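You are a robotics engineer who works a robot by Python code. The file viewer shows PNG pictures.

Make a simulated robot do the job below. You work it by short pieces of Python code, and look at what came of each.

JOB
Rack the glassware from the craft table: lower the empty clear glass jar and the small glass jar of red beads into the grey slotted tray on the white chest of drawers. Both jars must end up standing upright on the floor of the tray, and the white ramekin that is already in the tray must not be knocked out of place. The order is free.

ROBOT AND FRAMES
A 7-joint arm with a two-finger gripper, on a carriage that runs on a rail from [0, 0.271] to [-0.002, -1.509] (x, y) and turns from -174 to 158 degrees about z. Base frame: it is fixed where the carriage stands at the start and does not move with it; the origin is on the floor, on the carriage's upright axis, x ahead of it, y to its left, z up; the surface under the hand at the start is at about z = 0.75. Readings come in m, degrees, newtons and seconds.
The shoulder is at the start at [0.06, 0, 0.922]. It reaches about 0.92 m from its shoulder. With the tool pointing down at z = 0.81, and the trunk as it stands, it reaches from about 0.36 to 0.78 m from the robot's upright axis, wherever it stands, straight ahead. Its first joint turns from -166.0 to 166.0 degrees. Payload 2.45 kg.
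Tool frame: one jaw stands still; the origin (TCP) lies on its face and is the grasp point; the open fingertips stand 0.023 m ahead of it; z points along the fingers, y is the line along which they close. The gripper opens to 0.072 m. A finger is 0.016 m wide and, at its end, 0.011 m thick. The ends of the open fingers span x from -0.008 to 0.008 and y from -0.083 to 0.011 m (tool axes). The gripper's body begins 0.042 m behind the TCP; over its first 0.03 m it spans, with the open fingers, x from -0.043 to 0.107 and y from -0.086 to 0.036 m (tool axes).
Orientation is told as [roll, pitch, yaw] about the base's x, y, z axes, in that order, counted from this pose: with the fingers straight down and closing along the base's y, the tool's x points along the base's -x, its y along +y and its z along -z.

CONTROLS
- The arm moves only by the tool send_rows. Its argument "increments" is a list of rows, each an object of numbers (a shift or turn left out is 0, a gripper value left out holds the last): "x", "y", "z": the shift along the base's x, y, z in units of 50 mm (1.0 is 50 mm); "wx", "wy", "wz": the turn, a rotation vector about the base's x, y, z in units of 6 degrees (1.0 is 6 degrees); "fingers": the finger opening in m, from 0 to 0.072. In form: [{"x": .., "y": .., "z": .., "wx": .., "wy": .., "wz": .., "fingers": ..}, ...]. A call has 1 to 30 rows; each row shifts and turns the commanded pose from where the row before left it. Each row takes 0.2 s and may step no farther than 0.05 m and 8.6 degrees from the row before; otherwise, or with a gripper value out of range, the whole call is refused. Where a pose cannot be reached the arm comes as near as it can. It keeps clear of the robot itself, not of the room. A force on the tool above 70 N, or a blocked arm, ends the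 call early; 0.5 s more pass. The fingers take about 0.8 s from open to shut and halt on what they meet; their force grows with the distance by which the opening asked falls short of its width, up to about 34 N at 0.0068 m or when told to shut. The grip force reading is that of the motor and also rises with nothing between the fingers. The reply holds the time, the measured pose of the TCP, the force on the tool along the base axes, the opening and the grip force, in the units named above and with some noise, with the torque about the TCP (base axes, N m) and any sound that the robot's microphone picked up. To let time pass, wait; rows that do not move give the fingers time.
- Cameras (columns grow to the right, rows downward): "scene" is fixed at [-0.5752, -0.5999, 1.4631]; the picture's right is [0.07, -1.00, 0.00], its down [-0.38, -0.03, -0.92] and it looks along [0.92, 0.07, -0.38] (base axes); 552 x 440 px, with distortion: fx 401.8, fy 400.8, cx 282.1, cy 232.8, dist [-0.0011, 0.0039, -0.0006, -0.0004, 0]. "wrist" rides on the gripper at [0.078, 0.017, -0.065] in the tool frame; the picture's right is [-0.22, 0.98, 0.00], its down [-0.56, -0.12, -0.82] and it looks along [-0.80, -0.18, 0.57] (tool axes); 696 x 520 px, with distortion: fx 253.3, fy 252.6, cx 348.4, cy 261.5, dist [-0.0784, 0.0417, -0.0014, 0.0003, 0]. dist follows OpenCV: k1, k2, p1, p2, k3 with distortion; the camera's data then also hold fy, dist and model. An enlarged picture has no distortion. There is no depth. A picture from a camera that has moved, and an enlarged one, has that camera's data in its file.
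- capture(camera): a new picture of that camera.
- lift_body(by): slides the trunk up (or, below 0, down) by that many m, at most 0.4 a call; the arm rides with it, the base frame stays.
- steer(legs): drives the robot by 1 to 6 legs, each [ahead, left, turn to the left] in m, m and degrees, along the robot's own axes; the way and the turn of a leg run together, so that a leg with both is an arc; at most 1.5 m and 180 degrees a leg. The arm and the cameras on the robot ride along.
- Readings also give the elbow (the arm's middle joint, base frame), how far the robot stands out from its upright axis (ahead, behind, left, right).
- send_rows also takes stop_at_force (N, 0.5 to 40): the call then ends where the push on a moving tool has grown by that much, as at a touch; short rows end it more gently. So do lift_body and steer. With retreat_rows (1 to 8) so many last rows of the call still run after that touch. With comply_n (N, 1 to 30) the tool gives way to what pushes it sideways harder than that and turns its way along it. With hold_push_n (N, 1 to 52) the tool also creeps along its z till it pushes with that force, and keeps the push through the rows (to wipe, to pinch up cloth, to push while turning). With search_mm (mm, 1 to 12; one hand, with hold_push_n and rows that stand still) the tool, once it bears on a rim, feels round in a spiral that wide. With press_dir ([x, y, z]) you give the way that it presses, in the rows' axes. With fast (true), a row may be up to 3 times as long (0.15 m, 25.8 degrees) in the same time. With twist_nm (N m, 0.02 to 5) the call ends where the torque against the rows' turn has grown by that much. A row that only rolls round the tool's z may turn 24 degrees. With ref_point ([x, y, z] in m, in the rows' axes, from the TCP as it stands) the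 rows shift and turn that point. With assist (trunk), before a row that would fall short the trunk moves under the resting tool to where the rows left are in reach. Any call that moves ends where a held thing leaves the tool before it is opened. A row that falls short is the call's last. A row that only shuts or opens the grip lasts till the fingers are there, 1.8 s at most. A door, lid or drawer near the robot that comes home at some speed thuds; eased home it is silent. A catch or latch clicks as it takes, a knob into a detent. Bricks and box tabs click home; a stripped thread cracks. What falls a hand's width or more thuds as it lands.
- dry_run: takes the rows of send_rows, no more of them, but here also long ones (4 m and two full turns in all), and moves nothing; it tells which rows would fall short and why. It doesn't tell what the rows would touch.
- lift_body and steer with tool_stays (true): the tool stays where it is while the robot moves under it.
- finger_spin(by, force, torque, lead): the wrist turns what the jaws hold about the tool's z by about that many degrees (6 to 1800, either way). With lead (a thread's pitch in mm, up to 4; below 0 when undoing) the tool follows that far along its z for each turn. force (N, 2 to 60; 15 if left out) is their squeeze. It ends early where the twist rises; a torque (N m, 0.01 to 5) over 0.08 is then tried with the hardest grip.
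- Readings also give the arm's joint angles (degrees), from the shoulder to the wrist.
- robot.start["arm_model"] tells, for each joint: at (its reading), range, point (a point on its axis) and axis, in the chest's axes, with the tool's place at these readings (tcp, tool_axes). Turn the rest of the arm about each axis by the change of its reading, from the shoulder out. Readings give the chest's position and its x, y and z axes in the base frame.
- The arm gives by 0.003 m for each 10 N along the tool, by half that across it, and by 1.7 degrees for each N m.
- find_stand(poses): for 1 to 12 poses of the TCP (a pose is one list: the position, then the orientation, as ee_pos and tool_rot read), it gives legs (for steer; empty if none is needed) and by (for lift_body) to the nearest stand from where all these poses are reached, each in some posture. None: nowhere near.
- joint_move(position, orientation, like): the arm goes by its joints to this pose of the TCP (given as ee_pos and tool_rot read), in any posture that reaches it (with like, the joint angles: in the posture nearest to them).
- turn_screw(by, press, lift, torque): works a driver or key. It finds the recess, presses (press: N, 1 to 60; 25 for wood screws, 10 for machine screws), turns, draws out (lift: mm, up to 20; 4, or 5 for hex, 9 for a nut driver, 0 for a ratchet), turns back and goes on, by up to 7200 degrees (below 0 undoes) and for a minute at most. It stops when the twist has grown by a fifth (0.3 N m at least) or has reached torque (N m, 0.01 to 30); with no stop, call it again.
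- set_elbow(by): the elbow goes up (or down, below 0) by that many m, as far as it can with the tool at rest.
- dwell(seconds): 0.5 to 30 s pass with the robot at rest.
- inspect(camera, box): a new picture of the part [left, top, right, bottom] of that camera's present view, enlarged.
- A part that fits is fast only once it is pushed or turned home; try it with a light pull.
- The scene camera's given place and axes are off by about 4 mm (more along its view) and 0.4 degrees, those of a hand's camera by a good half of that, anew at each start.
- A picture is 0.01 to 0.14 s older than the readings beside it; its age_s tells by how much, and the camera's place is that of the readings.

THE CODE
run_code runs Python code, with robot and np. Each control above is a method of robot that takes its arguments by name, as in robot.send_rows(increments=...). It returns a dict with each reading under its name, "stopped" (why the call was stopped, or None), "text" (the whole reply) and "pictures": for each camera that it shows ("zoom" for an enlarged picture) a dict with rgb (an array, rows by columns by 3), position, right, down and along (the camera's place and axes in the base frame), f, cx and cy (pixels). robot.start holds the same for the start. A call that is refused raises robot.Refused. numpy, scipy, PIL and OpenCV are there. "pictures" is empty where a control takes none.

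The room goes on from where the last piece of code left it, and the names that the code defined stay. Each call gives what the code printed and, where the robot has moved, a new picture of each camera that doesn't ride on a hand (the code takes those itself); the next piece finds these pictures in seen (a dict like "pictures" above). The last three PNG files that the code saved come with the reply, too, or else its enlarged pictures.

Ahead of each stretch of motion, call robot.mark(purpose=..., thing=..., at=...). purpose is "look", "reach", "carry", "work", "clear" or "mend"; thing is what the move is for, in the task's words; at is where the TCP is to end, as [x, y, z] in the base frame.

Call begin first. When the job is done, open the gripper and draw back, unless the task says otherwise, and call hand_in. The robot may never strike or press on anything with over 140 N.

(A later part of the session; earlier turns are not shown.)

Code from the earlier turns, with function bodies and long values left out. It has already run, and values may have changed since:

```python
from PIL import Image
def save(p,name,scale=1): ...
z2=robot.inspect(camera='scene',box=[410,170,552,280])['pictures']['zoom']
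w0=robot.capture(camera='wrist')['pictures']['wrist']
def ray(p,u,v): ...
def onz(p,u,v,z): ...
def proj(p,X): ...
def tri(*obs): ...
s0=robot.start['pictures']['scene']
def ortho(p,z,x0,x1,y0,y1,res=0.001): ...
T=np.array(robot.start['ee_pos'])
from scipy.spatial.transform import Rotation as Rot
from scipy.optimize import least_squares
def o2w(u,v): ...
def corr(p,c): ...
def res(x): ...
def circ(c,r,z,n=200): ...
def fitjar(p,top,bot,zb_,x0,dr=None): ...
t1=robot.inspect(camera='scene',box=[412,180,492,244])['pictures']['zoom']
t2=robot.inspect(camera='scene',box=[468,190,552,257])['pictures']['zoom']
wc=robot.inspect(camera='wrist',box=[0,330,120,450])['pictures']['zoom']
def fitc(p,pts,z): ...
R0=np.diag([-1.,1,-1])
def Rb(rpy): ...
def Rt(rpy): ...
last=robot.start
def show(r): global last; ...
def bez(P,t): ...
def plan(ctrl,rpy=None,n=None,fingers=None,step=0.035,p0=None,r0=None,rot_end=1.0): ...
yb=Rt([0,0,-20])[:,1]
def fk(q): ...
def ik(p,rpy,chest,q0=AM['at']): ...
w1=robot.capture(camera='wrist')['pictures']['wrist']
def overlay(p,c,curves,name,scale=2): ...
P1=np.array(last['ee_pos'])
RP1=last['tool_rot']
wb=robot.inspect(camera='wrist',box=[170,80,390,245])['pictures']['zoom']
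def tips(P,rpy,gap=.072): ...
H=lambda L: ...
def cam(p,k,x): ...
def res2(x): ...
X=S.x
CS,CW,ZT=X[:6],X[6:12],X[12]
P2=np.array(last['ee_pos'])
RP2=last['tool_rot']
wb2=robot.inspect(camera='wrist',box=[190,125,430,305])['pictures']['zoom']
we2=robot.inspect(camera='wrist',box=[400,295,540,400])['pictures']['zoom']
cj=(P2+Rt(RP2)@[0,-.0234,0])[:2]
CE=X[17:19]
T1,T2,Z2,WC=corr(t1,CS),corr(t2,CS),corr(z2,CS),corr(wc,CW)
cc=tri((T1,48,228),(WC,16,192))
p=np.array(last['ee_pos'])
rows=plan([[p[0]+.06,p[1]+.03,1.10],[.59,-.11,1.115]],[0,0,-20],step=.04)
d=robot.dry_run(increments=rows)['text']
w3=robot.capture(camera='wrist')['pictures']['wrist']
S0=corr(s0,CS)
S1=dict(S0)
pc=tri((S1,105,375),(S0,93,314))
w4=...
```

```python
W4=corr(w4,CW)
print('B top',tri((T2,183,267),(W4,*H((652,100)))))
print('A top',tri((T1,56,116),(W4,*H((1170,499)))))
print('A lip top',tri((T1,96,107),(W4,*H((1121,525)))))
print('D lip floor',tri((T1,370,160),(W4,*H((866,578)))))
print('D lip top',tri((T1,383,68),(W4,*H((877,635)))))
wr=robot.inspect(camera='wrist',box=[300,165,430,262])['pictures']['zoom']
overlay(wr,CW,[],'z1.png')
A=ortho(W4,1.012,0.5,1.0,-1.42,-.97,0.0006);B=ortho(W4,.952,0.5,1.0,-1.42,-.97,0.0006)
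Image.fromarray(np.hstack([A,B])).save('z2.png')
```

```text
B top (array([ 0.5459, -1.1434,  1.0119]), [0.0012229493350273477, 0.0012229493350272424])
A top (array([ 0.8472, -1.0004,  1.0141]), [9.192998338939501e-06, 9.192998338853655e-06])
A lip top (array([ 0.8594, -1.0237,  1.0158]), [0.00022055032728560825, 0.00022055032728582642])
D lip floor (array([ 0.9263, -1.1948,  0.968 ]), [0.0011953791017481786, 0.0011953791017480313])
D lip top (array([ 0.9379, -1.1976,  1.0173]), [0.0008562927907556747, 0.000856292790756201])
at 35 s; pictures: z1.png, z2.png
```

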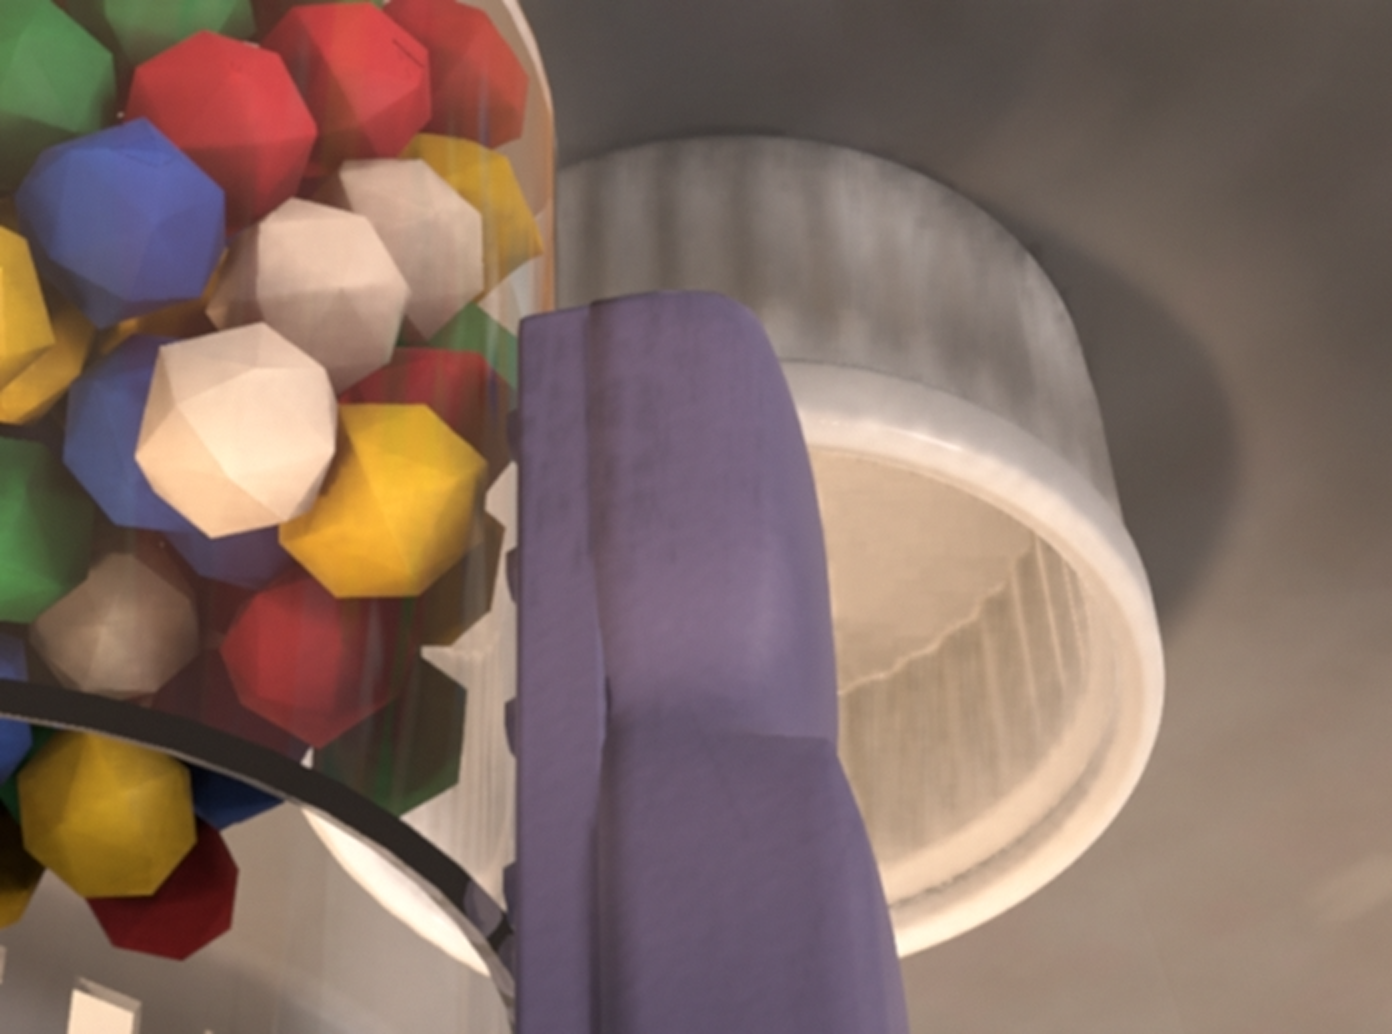

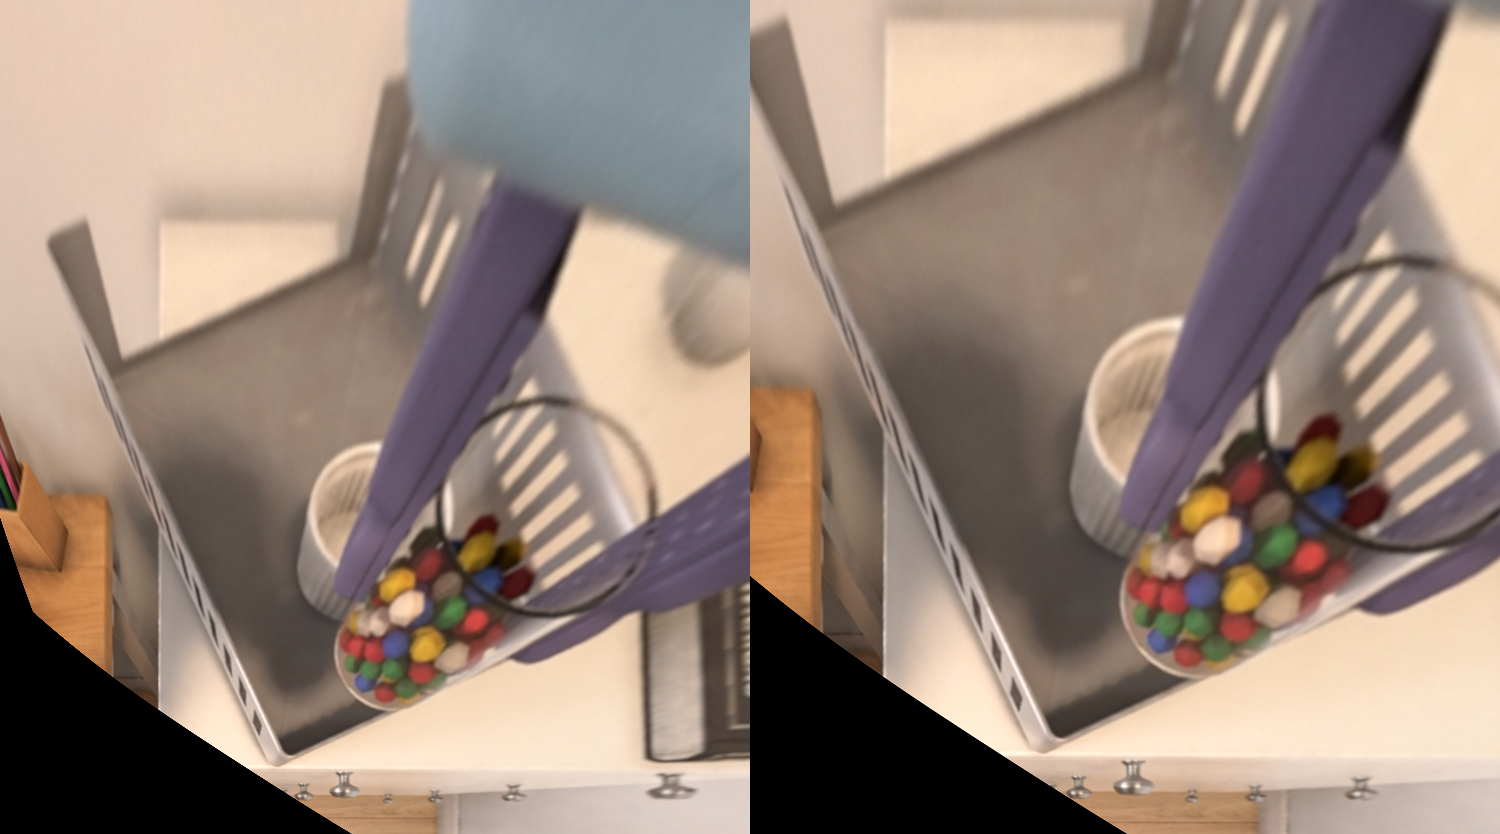

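```python
WR=corr(wr,CW)
topw=H([(1164,690),(1140,775),(1080,857),(990,922),(900,958),(490,976),(400,922),(330,852)])
botw=H([(560,170),(650,144),(760,135),(860,152),(950,188),(1020,242),(1065,305)])
def f(x):
    r=[np.linalg.norm(onz(WR,u,v,x[2])[:2]-x[:2])-x[3] for u,v in topw]
    r+=[(np.linalg.norm(onz(T2,u,v,x[2])[:2]-x[:2])-x[3])*.5 for u,v in H([(146,325),(551,372),(290,278),(200,287),(450,305),(400,289)])]
    r+=[np.linalg.norm(onz(WR,u,v,x[4])[:2]-x[:2])-x[5] for u,v in botw]
    return np.array(r)*1000
s=least_squares(f,[.71,-1.21,.998,.046,.953,.043]);print(s.x,s.fun.round(1));RAM=s.x
# walls from the top view at z=1.012
ow=lambda u,v:np.array([1.0-v*.0006,-.97-u*.0006])
a1,a2=ow(268,752),ow(47,243);b1,b2=ow(290,762),ow(385,714)
U=(a2-a1)/np.linalg.norm(a2-a1);V=np.array([U[1],-U[0]]);O=a1+U*((b1+b2)/2-a1)@U*U if False else a1+(((b1+b2)/2-a1)@U)*U
print(O,U,(b2-b1)/np.linalg.norm(b2-b1),V)
tw=lambda u,v:O+u*U+v*V
wt=lambda p:np.array([(p[:2]-O)@U,(p[:2]-O)@V])
print('ramekin in tray',wt(RAM[:2]))
for uv,r in (((.054,.054),.024),((.235,.075),.034),((.225,.07),.034)):
    print(uv,tw(*uv),'gap to ramekin',np.linalg.norm(tw(*uv)-RAM[:2])-RAM[3]-r)
for pit in (0,-10,-15,-20):
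  for z in (1.115,1.035):
    e=np.r_[tw(.23,.072)+[0,.033],z]
    print(pit,e,robot.dry_run(increments=plan([e],[0,pit,0]))['text'])
```

```text
[ 0.7062 -1.2057  0.9992  0.0462  0.9587  0.0457] [ 0.8  0.4  0.2 -0.2 -1.1  1.6 -0.1 -1.  -0.6  0.2 -0.4 -2.2  0.2  1.3
 -0.9 -0.3  0.4  0.4  0.5  0.2 -0.3]
[ 0.5406 -1.1343] [0.9173 0.3983] [ 0.451  -0.8925] [ 0.3983 -0.9173]
ramekin in tray [0.1234 0.1314]
(0.054, 0.054) [ 0.6117 -1.1624] gap to ramekin 0.03371871436458947
(0.235, 0.075) [ 0.7861 -1.1095] gap to ramekin 0.044764303541612954
(0.225, 0.07) [ 0.7749 -1.1089] gap to ramekin 0.03843219107094828
0 [ 0.7803 -1.0758  1.115 ] would fall short: row 9, 10 (row 9: the arm is stretched; short by 0.01 m and 1.0 degrees; no clear posture reaches the last pose from here; it does with the tool turned by [0.0, -30.0, 0.0] degrees about the base axes; with assist the robot looks for a place from which the rows are in reach)
0 [ 0.7803 -1.0758  1.035 ] every row is in reach
-10 [ 0.7803 -1.0758  1.115 ] every row is in reach
-10 [ 0.7803 -1.0758  1.035 ] every row is in reach
-15 [ 0.7803 -1.0758  1.115 ] every row is in reach
-15 [ 0.7803 -1.0758  1.035 ] every row is in reach
-20 [ 0.7803 -1.0758  1.115 ] every row is in reach
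-20 [ 0.7803 -1.0758  1.035 ] every row is in reach
at 42 s; pictures: scene
```

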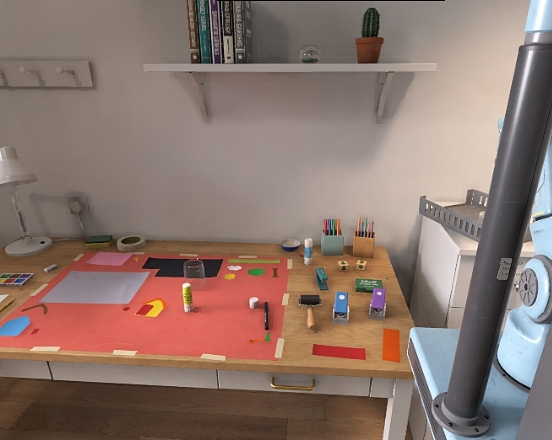

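```python
DB=tw(.059,.057);e=np.r_[DB+.0234*yb[:2],1.021]
robot.mark(purpose='carry',thing='small glass jar of red beads',at=[float(e[0]),float(e[1]),1.007])
show(robot.send_rows(increments=plan([np.r_[e[:2],1.11],np.r_[e[:2],1.08],e],[-.2,-.3,-20],n=8)))
assert last['stopped'] is None
show(robot.send_rows(increments=[{'z':-.04}]*11,stop_at_force=2.5))
w5=robot.capture(camera='wrist')['pictures']['wrist'];save(w5,'w0.png',2)
```

```text
{'stopped': None, 't': 44.5, 'ee_pos': [0.6257, -1.1425, 1.0209], 'tool_rot': [-0.2, -0.3, -20.1], 'force': [-1.1, -0.6, -1.7], 'torque': [0.04, -0.03, -0.01], 'finger_gap': 0.0469, 'gripper_force': 16.3, 'joint angles': [3.8, 42.2, -9.4, 87.6, -7.9, 59.1, -11.6], 'robot x, y, heading': [-0.0018, -1.0452, -0.1], 'trunk travel left (down, up)': [-0.585, 0.005]}
["joints allow a turn about the tool's z of: [280.0, -190.0]"]
{'stopped': "stopped in row 9: the force on the tool changed by as much as was asked; the commanded pose now lies on the row's line, as far along as the tool got", 't': 46.8, 'ee_pos': [0.6269, -1.1417, 1.0073], 'tool_rot': [-0.2, -0.3, -20.1], 'force': [0.6, -0.5, 0.5], 'torque': [0.03, 0.04, 0.02], 'finger_gap': 0.0469, 'gripper_force': 16.9, 'joint angles': [3.9, 43.4, -9.2, 88.0, -7.1, 57.3, -11.2], 'robot x, y, heading': [-0.0018, -1.0452, -0.1], 'trunk travel left (down, up)': [-0.585, 0.005]}
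["joints allow a turn about the tool's z of: [280.0, -190.0]", "stopped in row 9: the force on the tool changed by as much as was asked; the commanded pose now lies on the row's line, as far along as the tool got"]
at 47 s; pictures: scene, w0.png
```

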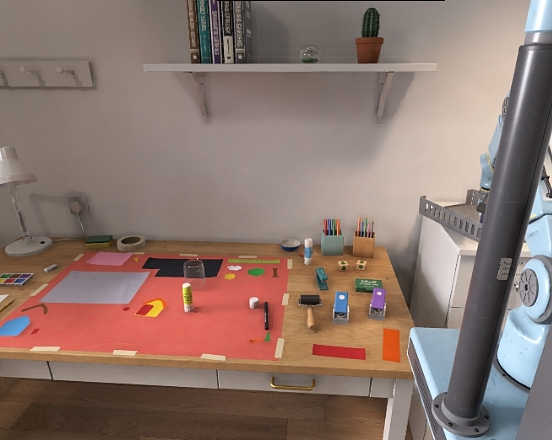

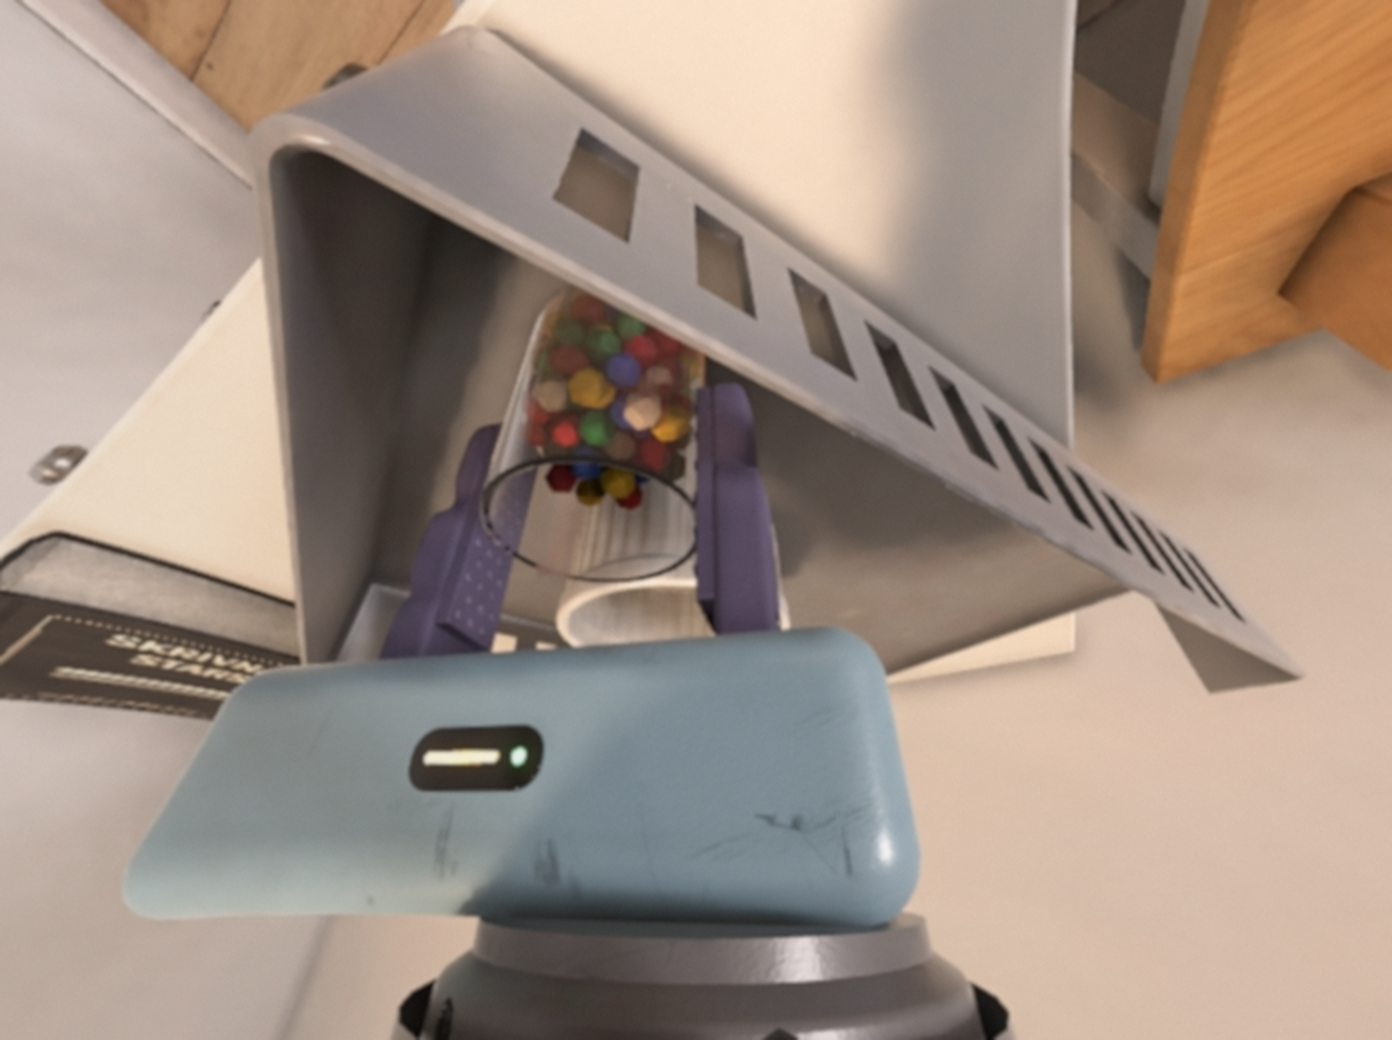

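```python
p=np.array(last['ee_pos']);ZF=p[2]-(P2[2]-ZT)
e=np.array([.595,-1.03,1.085])
robot.mark(purpose='clear',thing='small glass jar of red beads',at=e.tolist())
s_=.003*yb
rows=[{'fingers':.058},{'x':float(s_[0]/.05),'y':float(s_[1]/.05),'z':.04},{'z':.25},{'z':.45}]
p1=p+s_+[0,0,.037]
def flow(p0,ctrl,r0,r1,n,v0=.5):
    C=np.array([bez([p0]+list(ctrl),t) for t in np.linspace(0,1,300)]);s=np.r_[0,np.cumsum(np.linalg.norm(np.diff(C,axis=0),axis=1))]
    t=np.linspace(0,1,n+1);ee=v0*(t**3-2*t**2+t)+(3*t**2-2*t**3);er=(1-np.cos(np.pi*t))/2
    Q=np.stack([np.interp(ee*s[-1],s,C[:,i]) for i in range(3)],1);rv=(Rb(r1)*Rb(r0).inv()).as_rotvec(degrees=True)
    return [dict(zip(('x','y','z','wx','wy','wz'),map(float,np.r_[(Q[i+1]-Q[i])/.05,rv*(er[i+1]-er[i])/6]))) for i in range(n)]
r2=flow(p1,[p1+[0,0,.04],p1+[0,.01,.045],e],last['tool_rot'],[0,-15,0],7,1.2)
r2[2]['fingers']=.072
rows+=r2
d=robot.dry_run(increments=rows)['text'];print(d)
assert 'every row is in reach' in d
show(robot.send_rows(increments=rows))
w6=robot.capture(camera='wrist')['pictures']['wrist']
overlay(w6,CW,[circ(DB,.024,ZF+.0607,40),circ(RAM[:2],.046,RAM[2],50),circ(tw(.23,.075),.034,ZF,50)],'w0.png')
```

```text
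every row is in reach
{'stopped': None, 't': 49.7, 'ee_pos': [0.5938, -1.03, 1.0837], 'tool_rot': [-0.1, -14.9, 0.0], 'force': [1.0, -0.4, 0.7], 'torque': [-0.03, 0.04, -0.03], 'finger_gap': 0.0714, 'gripper_force': 0.0, 'joint angles': [-5.1, 27.4, -4.6, 104.1, -7.3, 39.2, -11.0], 'robot x, y, heading': [-0.0019, -1.0453, -0.1], 'trunk travel left (down, up)': [-0.585, 0.005]}
["joints allow a turn about the tool's z of: [300.0, -200.0]"]
at 50 s; pictures: scene, w0.png
```

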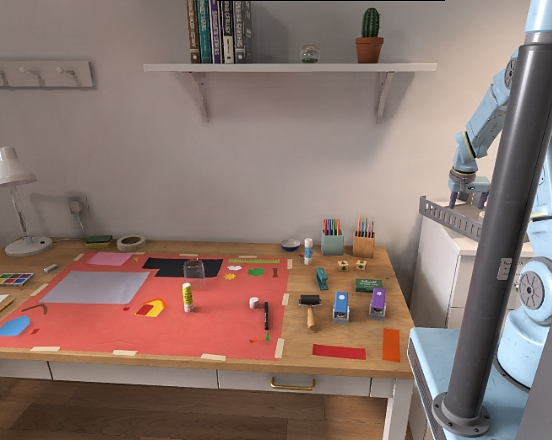

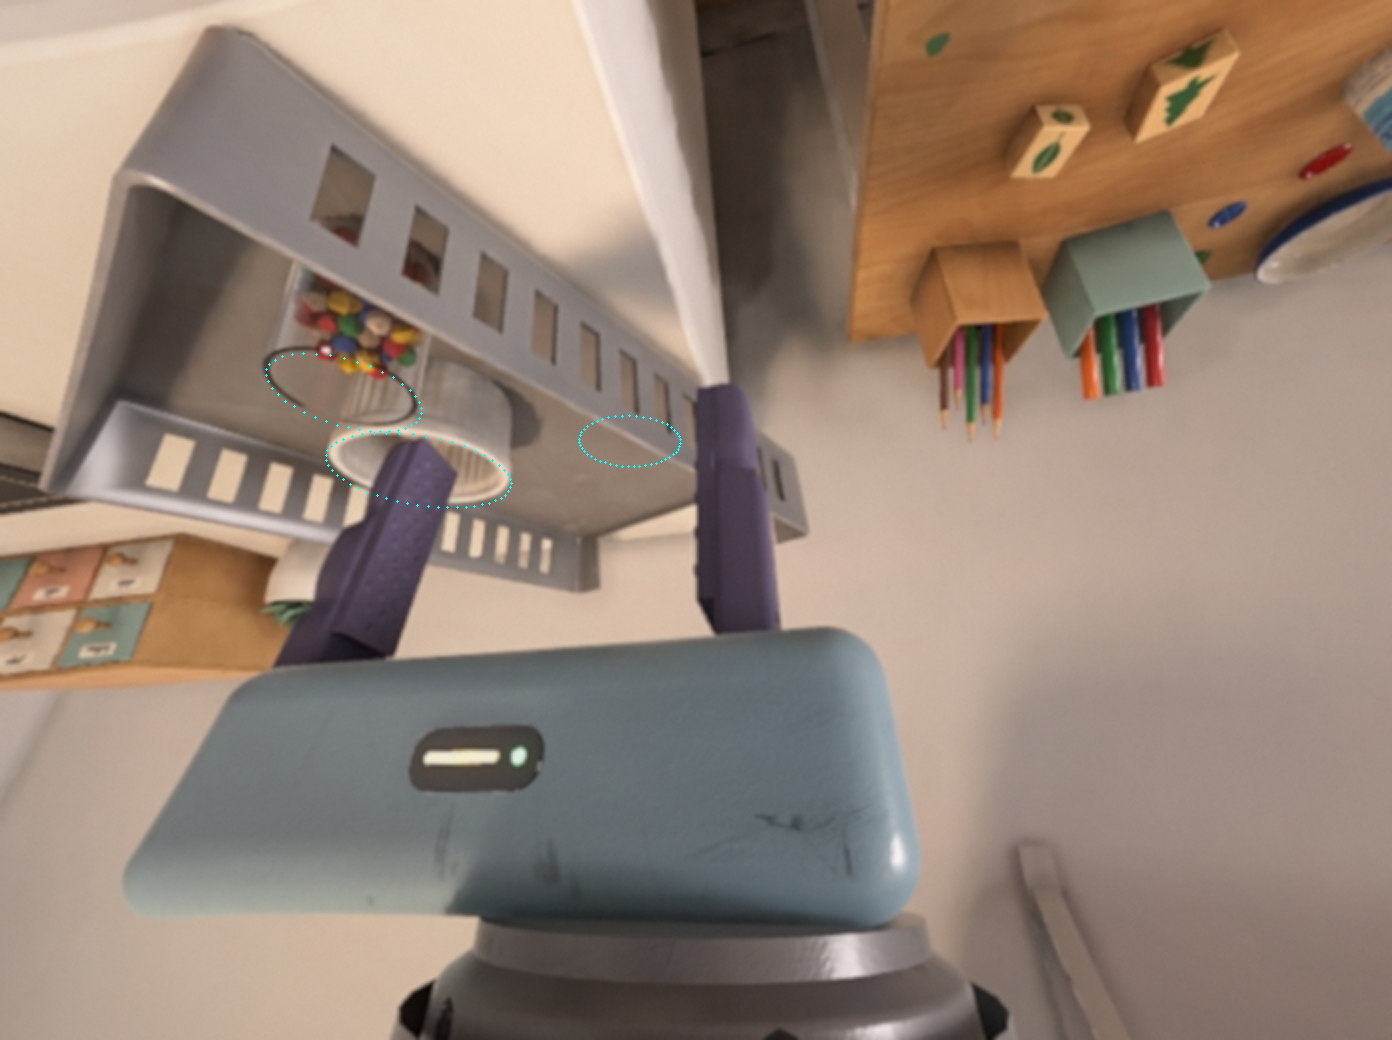

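```python
RE=[0,-15,0];ze=Rt(RE)[:,2]
GE=np.array([CE[0]-.003,CE[1]+.036,.8215])
robot.mark(purpose='reach',thing='empty clear glass jar',at=GE.tolist())
show(robot.steer(legs=[[0,.845,0]]))
assert last['stopped'] is None
pre=GE-.055*ze
rows=plan([pre-.08*ze,pre],RE,step=.04)
d=robot.dry_run(increments=rows)['text'];print(d,robot.dry_run(increments=plan([GE],RE))['text'])
assert 'every row is in reach' in d
show(robot.send_rows(increments=rows))
P7=np.array(last['ee_pos']);RP7=last['tool_rot']
w7=robot.inspect(camera='wrist',box=[170,110,410,290])['pictures']['zoom']
overlay(w7,CW,[circ(CE,.0313,.8367,90),circ(CE,.0341,ZT,90),circ(CE,.0341,.815,60)],'w0.png')
g7=robot.inspect(camera='scene',box=[160,225,240,295])['pictures']['zoom']
overlay(g7,CS,[tips(P7,RP7)],'z1.png')
```

```text
{'stopped': None, 't': 54.4, 'ee_pos': [0.5953, -0.1864, 1.0855], 'tool_rot': [-0.1, -14.8, 0.1], 'force': [1.0, -0.2, 0.2], 'torque': [-0.01, 0.01, 0.03], 'finger_gap': 0.0714, 'gripper_force': 0.1, 'joint angles': [-5.1, 27.4, -4.6, 104.0, -7.3, 39.3, -11.0], 'robot x, y, heading': [-0.001, -0.2027, 0.1], 'trunk travel left (down, up)': [-0.585, 0.005]}
every row is in reach every row is in reach
{'stopped': None, 't': 56.6, 'ee_pos': [0.5968, -0.1764, 0.8727], 'tool_rot': [-0.1, -14.8, 0.1], 'force': [0.2, -0.5, 0.3], 'torque': [0.04, 0.0, 0.0], 'finger_gap': 0.0714, 'gripper_force': 0.2, 'joint angles': [-4.2, 49.9, -1.9, 108.0, 1.8, 8.5, -2.9], 'robot x, y, heading': [-0.001, -0.2024, 0.1], 'trunk travel left (down, up)': [-0.585, 0.005]}
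["joints allow a turn about the tool's z of: [250.0, -230.0]"]
at 57 s; pictures: scene, w0.png, z1.png
```

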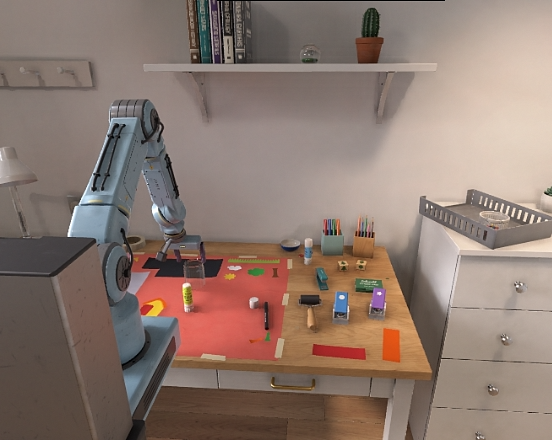

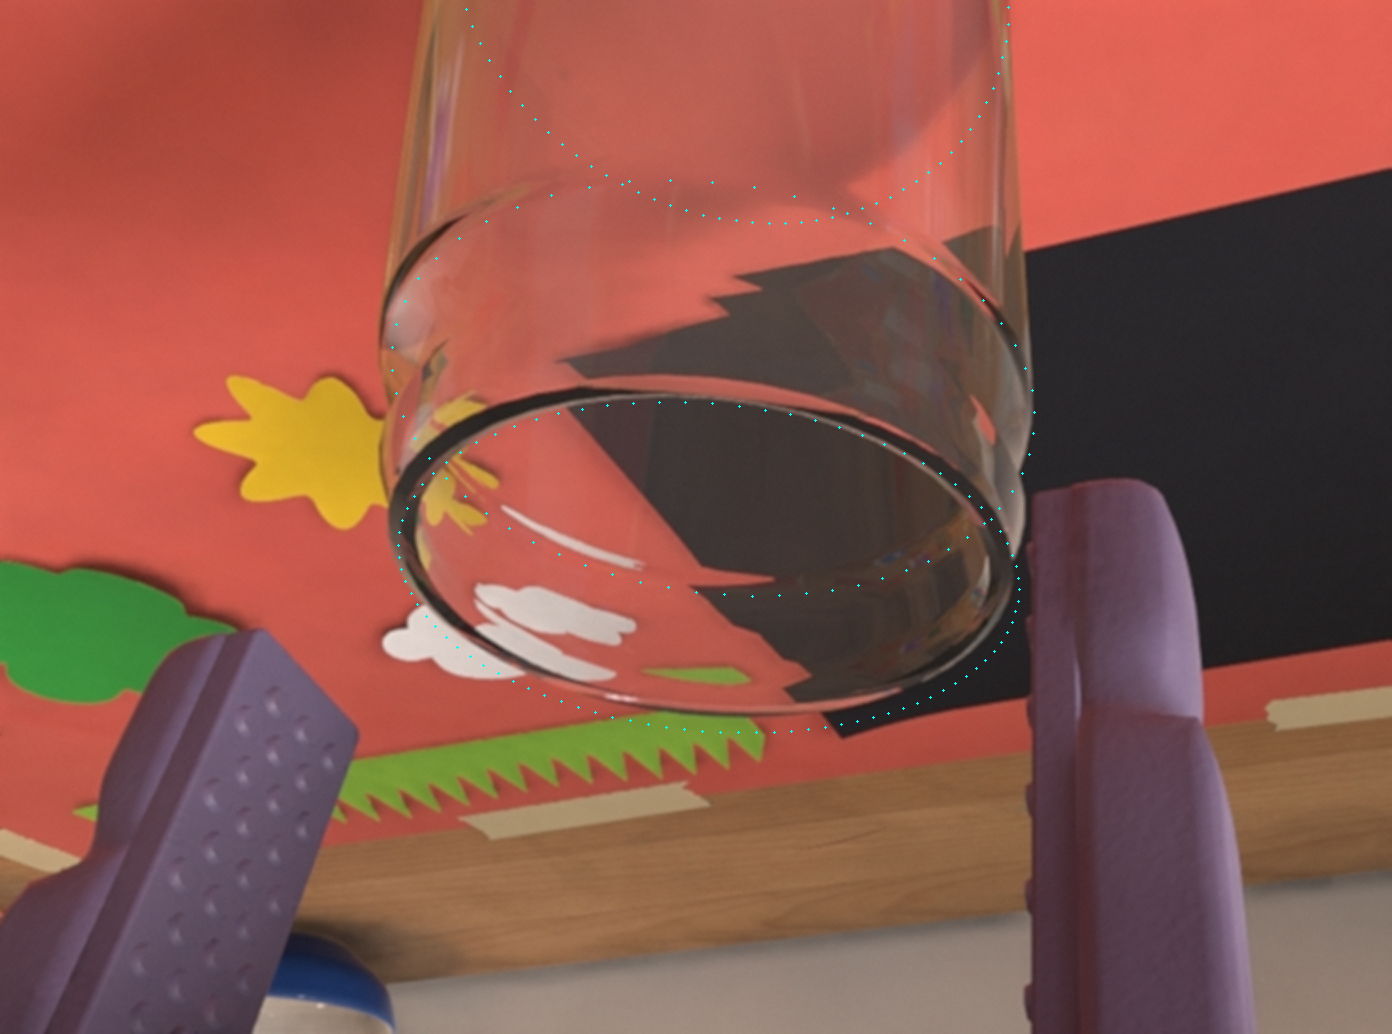

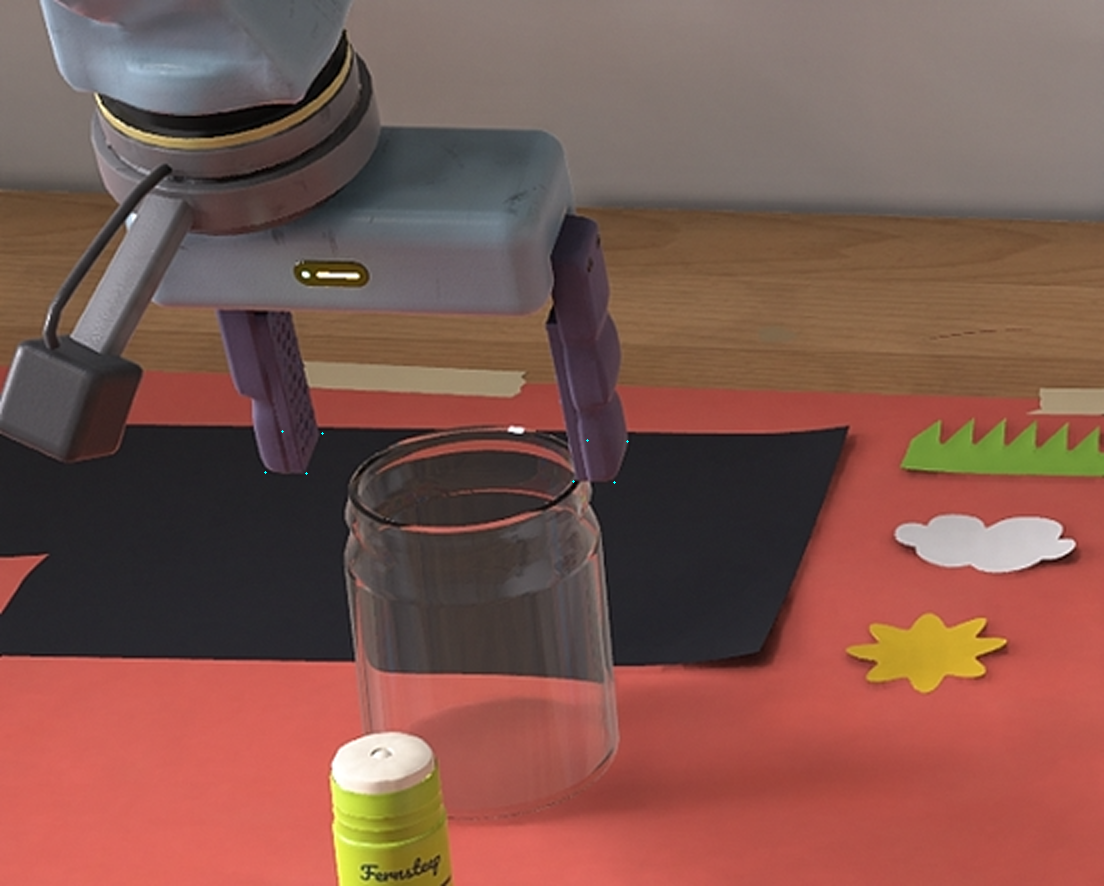

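```python
W7=corr(w7,CW)
rimp=H([(388,525),(410,457),(480,411),(570,389),(650,386),(850,417),(940,459),(1000,520),(1014,575),(985,640),(900,692),(800,713),(700,715),(600,702),(500,661),(420,598)])
silp=H([(423,0),(403,150),(384,300),(1011,30),(1021,200),(1031,370)])
def f(x):
    r=[np.linalg.norm(onz(W7,u,v,x[2])[:2]-x[:2])-x[3] for u,v in rimp]
    for u,v in silp:
        o,d=ray(W7,u,v);d=d[:2]/np.linalg.norm(d[:2]);e=x[:2]-o[:2];r.append(abs(e[0]*d[1]-e[1]*d[0])-x[4])
    r.append((x[2]-z_)*20)
    return np.array(r)*1000
for z_ in (.835,.8367):
    s=least_squares(f,[.617,-.2127,.8367,.0313,.034]);print(s.x,s.fun.round(1))
Rm=Rt(RP7)
for uv,sx in (((1034,493),1),((262,630),1),((358,735),-1)):
    o,d=ray(W7,*H(uv));o=Rm.T@(o-P7);d=Rm.T@d;print('tip',o+d*(.0233-o[2])/d[2],o+d*(sx*.0075-o[0])/d[0])
print(last['chest position'])
for pit in(-15,-12,-10): print(pit,ik(GE,[0,pit,0],np.array(last['chest position']),last['joint angles']),ik(np.array([.778,-1.076,1.11]),[0,pit,0],np.array([0,-1.06,1.1024])))
```

```text
[ 0.6162 -0.2132  0.835   0.0313  0.0347] [ 0.2  0.7  0.4 -0.2 -0.7 -0.5  0.   0.3  0.3  0.3  0.  -0.5 -0.4  0.5
 -0.2 -0.2  0.1 -0.  -0.2  0.1  0.  -0.   0. ]
[ 0.6137 -0.212   0.8367  0.0306  0.0339] [ 0.2  0.6  0.4 -0.2 -0.7 -0.5  0.   0.3  0.3  0.2  0.  -0.5 -0.4  0.5
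 -0.2 -0.2  0.1 -0.  -0.2  0.1  0.  -0.   0. ]
tip [0.01   0.002  0.0233] [0.0075 0.0014 0.0264]
tip [ 0.0098 -0.0705  0.0233] [ 0.0075 -0.0732  0.0261]
tip [-0.0052 -0.0707  0.0233] [-0.0075 -0.073   0.0257]
[-0.001, -0.2008, 1.102]
-15 (array([ -4.,  57.,  -1., 103.,   3.,   6.,  -2.]), 0.0) (array([  1.,  53.,   0.,  50., -20.,  74., -22.]), 0.0)
-12 (array([ -4.,  58.,  -2., 101.,   1.,  11.,  -4.]), 0.0) (array([  1.,  55.,  -1.,  45., -22.,  81., -25.]), 0.0)
-10 (array([-4., 58., -2., 99.,  0., 15., -4.]), 0.0) (array([  1.,  57.,  -1.,  41., -24.,  86., -27.]), 0.0)
at 57 s; pictures: none, as the robot has not moved
```

```python
rr=robot.inspect(camera='wrist',box=[170,110,410,290]);print(rr['text']);w7b=rr['pictures']['zoom']
print(w7['position'],w7b['position'],np.abs(w7b['rgb'].astype(int)-w7['rgb']).mean())
Rc=lambda p:np.stack([p['right'],p['down'],p['along']],1)
RCT=Rt(RP1).T@Rc(wb);PCT=Rt(RP1).T@(wb['position']-P1);print(PCT,Rt(RP2).T@(wb2['position']-P2),R0.T@(w0['position']-T))
def toolof(p):
    R=Rc(p)@RCT.T;return p['position']-R@PCT,R
for p in (w7,w7b):
    Pt,Rm=toolof(p);print(Pt,Rot.from_matrix(Rm@R0).as_euler('xyz',degrees=True))
Pt,Rm=toolof(w7)
for uv,sx in (((1034,493),1),((262,630),1),((358,735),-1)):
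    o,d=ray(W7,*H(uv));o=Rm.T@(o-Pt);d=Rm.T@d;print('tip',o+d*(.0233-o[2])/d[2])
overlay(w7b,CW,[circ([.6155,-.2128],.0311,.8355,90),circ([.6155,-.2128],.0344,.815,60)],'w0.png')
```

```text
2.77 times; it has an f, cx and cy of its own
[ 0.505  -0.1601  0.9154] [ 0.505  -0.1601  0.9154] 8.33351304682926
[ 0.0767  0.0155 -0.0659] [ 0.0763  0.0169 -0.0653] [ 0.0776  0.0173 -0.064 ]
[ 0.5959 -0.1754  0.871 ] [ -0.1099 -14.644    0.1623]
[ 0.5959 -0.1754  0.871 ] [ -0.1099 -14.644    0.1623]
tip [0.0075 0.0008 0.0233]
tip [ 0.0074 -0.0728  0.0233]
tip [-0.0078 -0.0731  0.0233]
at 57 s; pictures: w0.png
```

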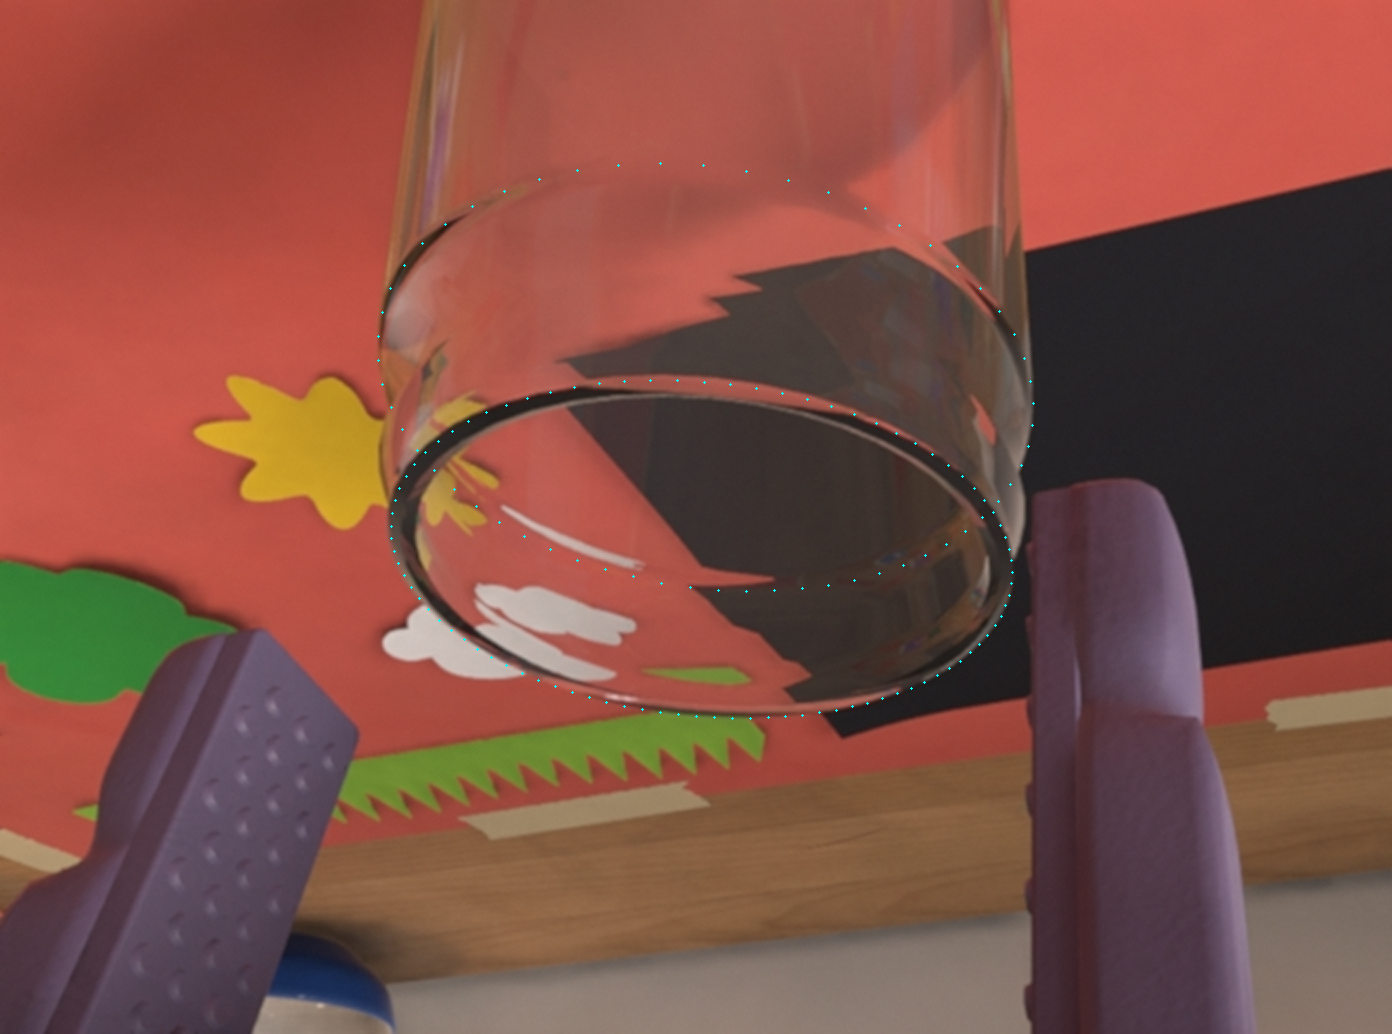

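```python
dl=np.array([.0170,-.0012,-.0505])
rows=plan([P7+[.006,-.0012,-.012],P7+dl],[0,-12,0.1],n=8)
show(robot.send_rows(increments=rows,stop_at_force=4))
w8=robot.inspect(camera='wrist',box=[140,110,440,335])['pictures']['zoom']
Pt,Rm=toolof(w8);print(Pt)
cj=Pt[:2]+[.0027,-.036]
overlay(w8,CW,[circ(cj,.0311,Pt[2]+.015,90),circ(cj,.0343,Pt[2]-.006,60),circ(cj,.0343,Pt[2]-.069,60)],'w0.png')
save(robot.inspect(camera='scene',box=[160,225,240,295])['pictures']['zoom'],'z1.png',2)
```

```text
{'stopped': None, 't': 59.4, 'ee_pos': [0.6165, -0.1779, 0.8229], 'tool_rot': [0.1, -12.1, 0.2], 'force': [0.4, 0.6, -0.2], 'torque': [0.02, 0.01, -0.01], 'finger_gap': 0.0714, 'gripper_force': 0.0, 'joint angles': [-3.3, 57.7, -1.3, 100.6, 1.1, 11.2, -3.9], 'robot x, y, heading': [-0.001, -0.2024, 0.1], 'trunk travel left (down, up)': [-0.585, 0.005]}
["joints allow a turn about the tool's z of: [250.0, -230.0]"]
[ 0.616  -0.1781  0.8211]
at 59 s; pictures: scene, w0.png, z1.png
```

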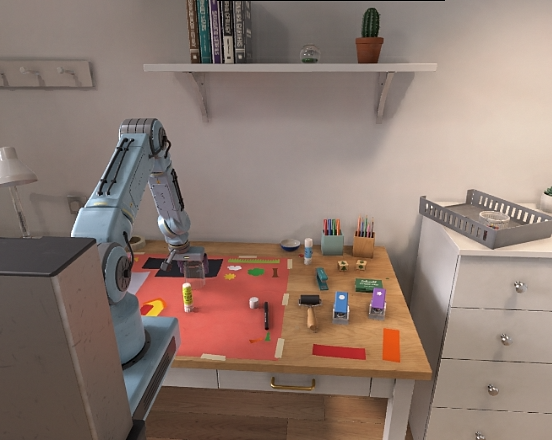

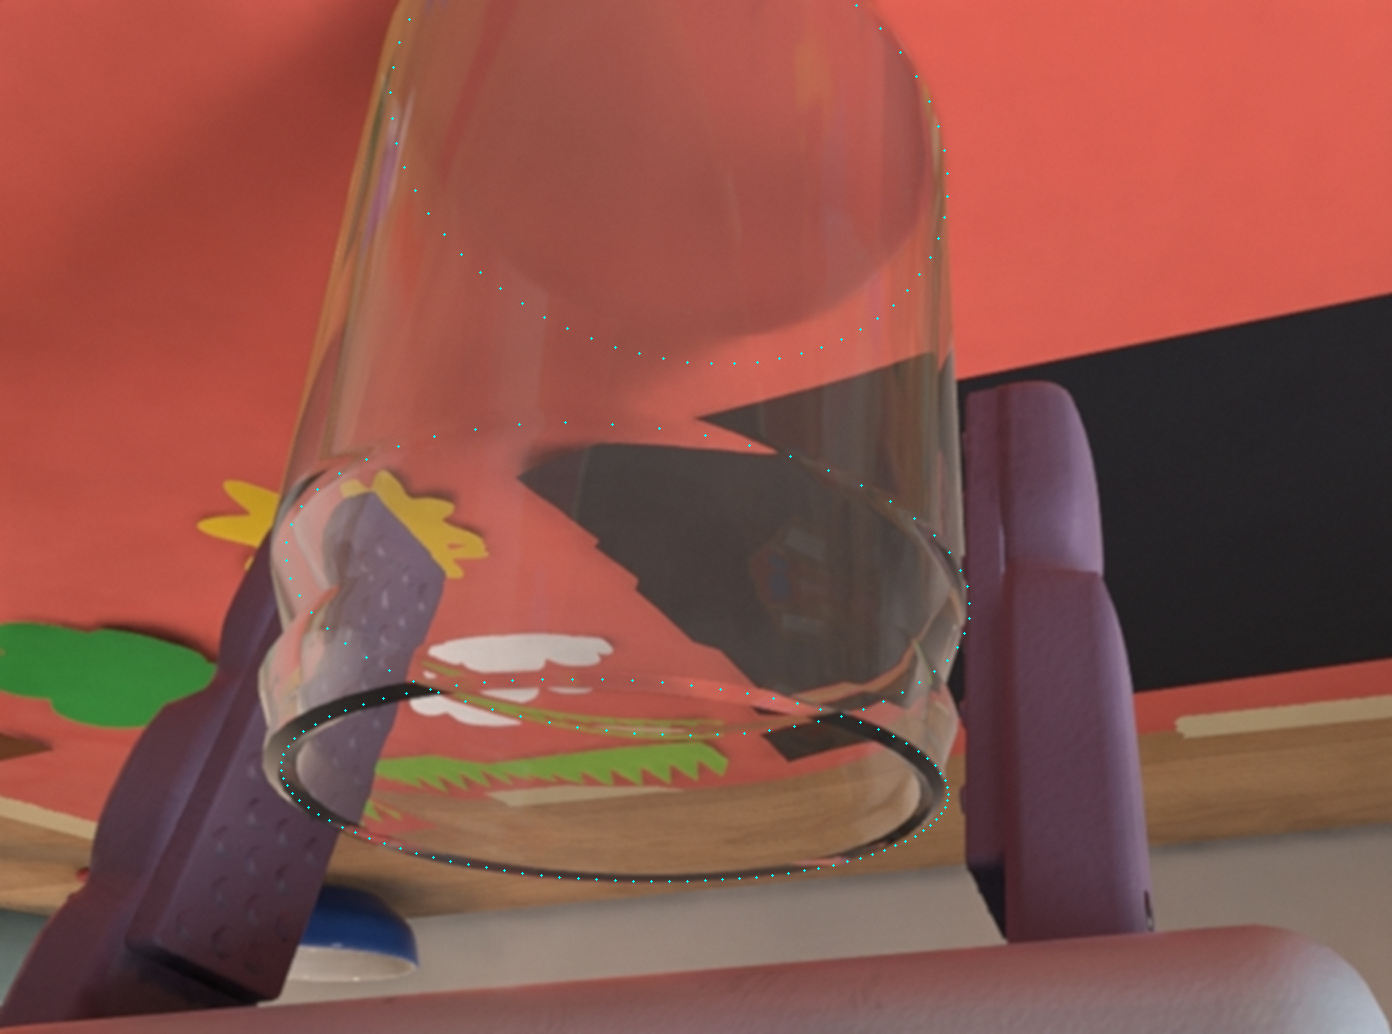

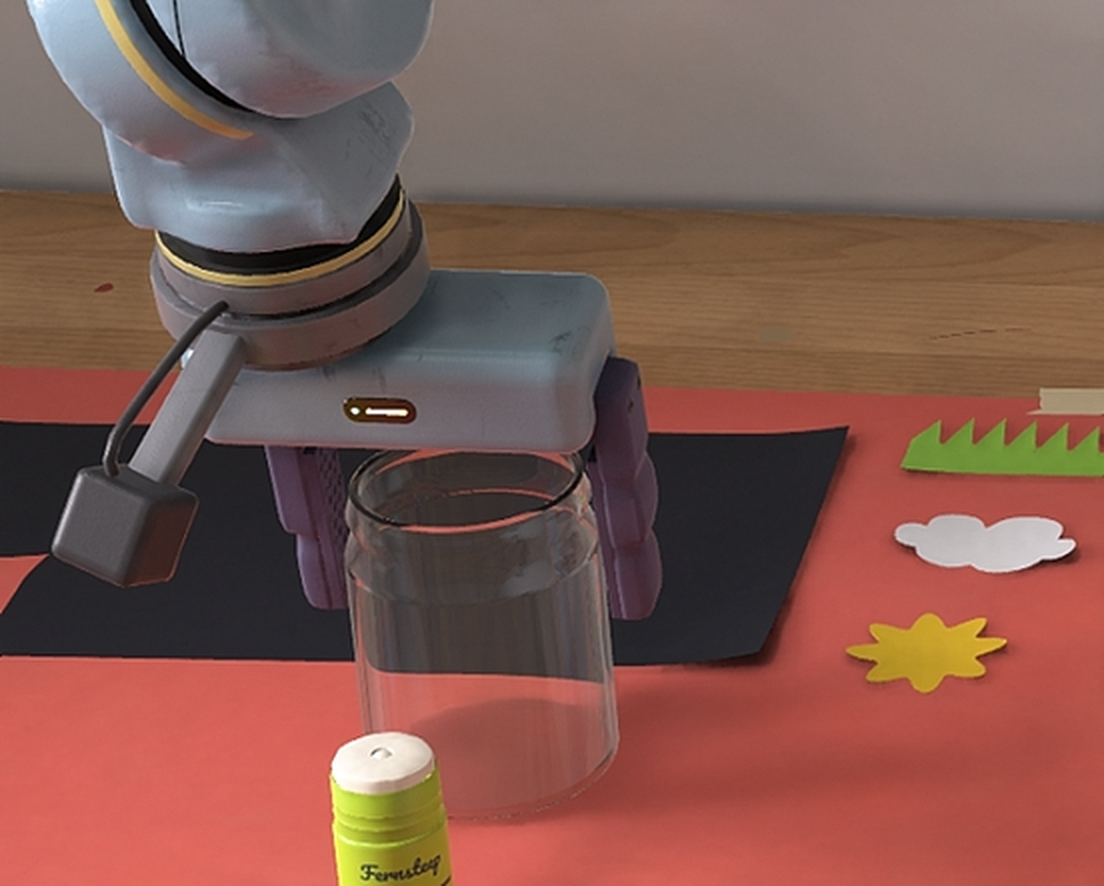

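```python
show(robot.send_rows(increments=[{'y':-.035,'fingers':.0635},{},{},{}]))
P9=np.array(last['ee_pos']);RP9=last['tool_rot']
w9=robot.inspect(camera='wrist',box=[120,70,460,325])['pictures']['zoom'];save(w9,'z1.png')
assert last['gripper_force']>10 and last['finger_gap']>.064
DE=tw(.228,.075);TE=np.r_[DE+[-.0025,.034],ZF+P9[2]-ZT];print(TE)
robot.mark(purpose='carry',thing='empty clear glass jar',at=TE.tolist())
rows=plan([P9+[0,0,.2],[.74,-.19,1.115]],[0,-12,0.1],step=.04)
d=robot.dry_run(increments=rows)['text'];print(d)
assert 'every row is in reach' in d
show(robot.send_rows(increments=rows));print(last['elbow'])
w10=robot.inspect(camera='wrist',box=[120,70,460,325])['pictures']['zoom'];save(w10,'z2.png')
```

```text
{'stopped': None, 't': 60.3, 'ee_pos': [0.6154, -0.1787, 0.823], 'tool_rot': [0.2, -12.1, 0.2], 'force': [0.6, 1.2, 0.2], 'torque': [-0.02, -0.04, -0.03], 'finger_gap': 0.0673, 'gripper_force': 20.0, 'joint angles': [-3.1, 57.7, -1.2, 100.4, 1.0, 11.3, -4.0], 'robot x, y, heading': [-0.001, -0.2024, 0.1], 'trunk travel left (down, up)': [-0.585, 0.005]}
['mean force: [0.19, 0.45, 0.11]', "joints allow a turn about the tool's z of: [250.0, -230.0]"]
[ 0.7771 -1.0783  1.0268]
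every row is in reach
{'stopped': 'stopped in row 7: the held thing left the tool; the commanded pose is now the measured one', 't': 62.0, 'ee_pos': [0.6448, -0.1824, 0.9884], 'tool_rot': [-0.2, -12.2, 0.2], 'force': [0.2, 0.1, -0.5], 'torque': [0.0, 0.05, 0.01], 'finger_gap': 0.0638, 'gripper_force': 0.0, 'joint angles': [-4.3, 42.1, -3.5, 95.3, -5.9, 35.4, -9.8], 'robot x, y, heading': [-0.0011, -0.2024, 0.1], 'trunk travel left (down, up)': [-0.585, 0.005]}
["joints allow a turn about the tool's z of: [250.0, -200.0]", 'stopped in row 7: the held thing left the tool; the commanded pose is now the measured one']
[0.3606, -0.1819, 1.3794]
at 62 s; pictures: scene, z1.png, z2.png
```

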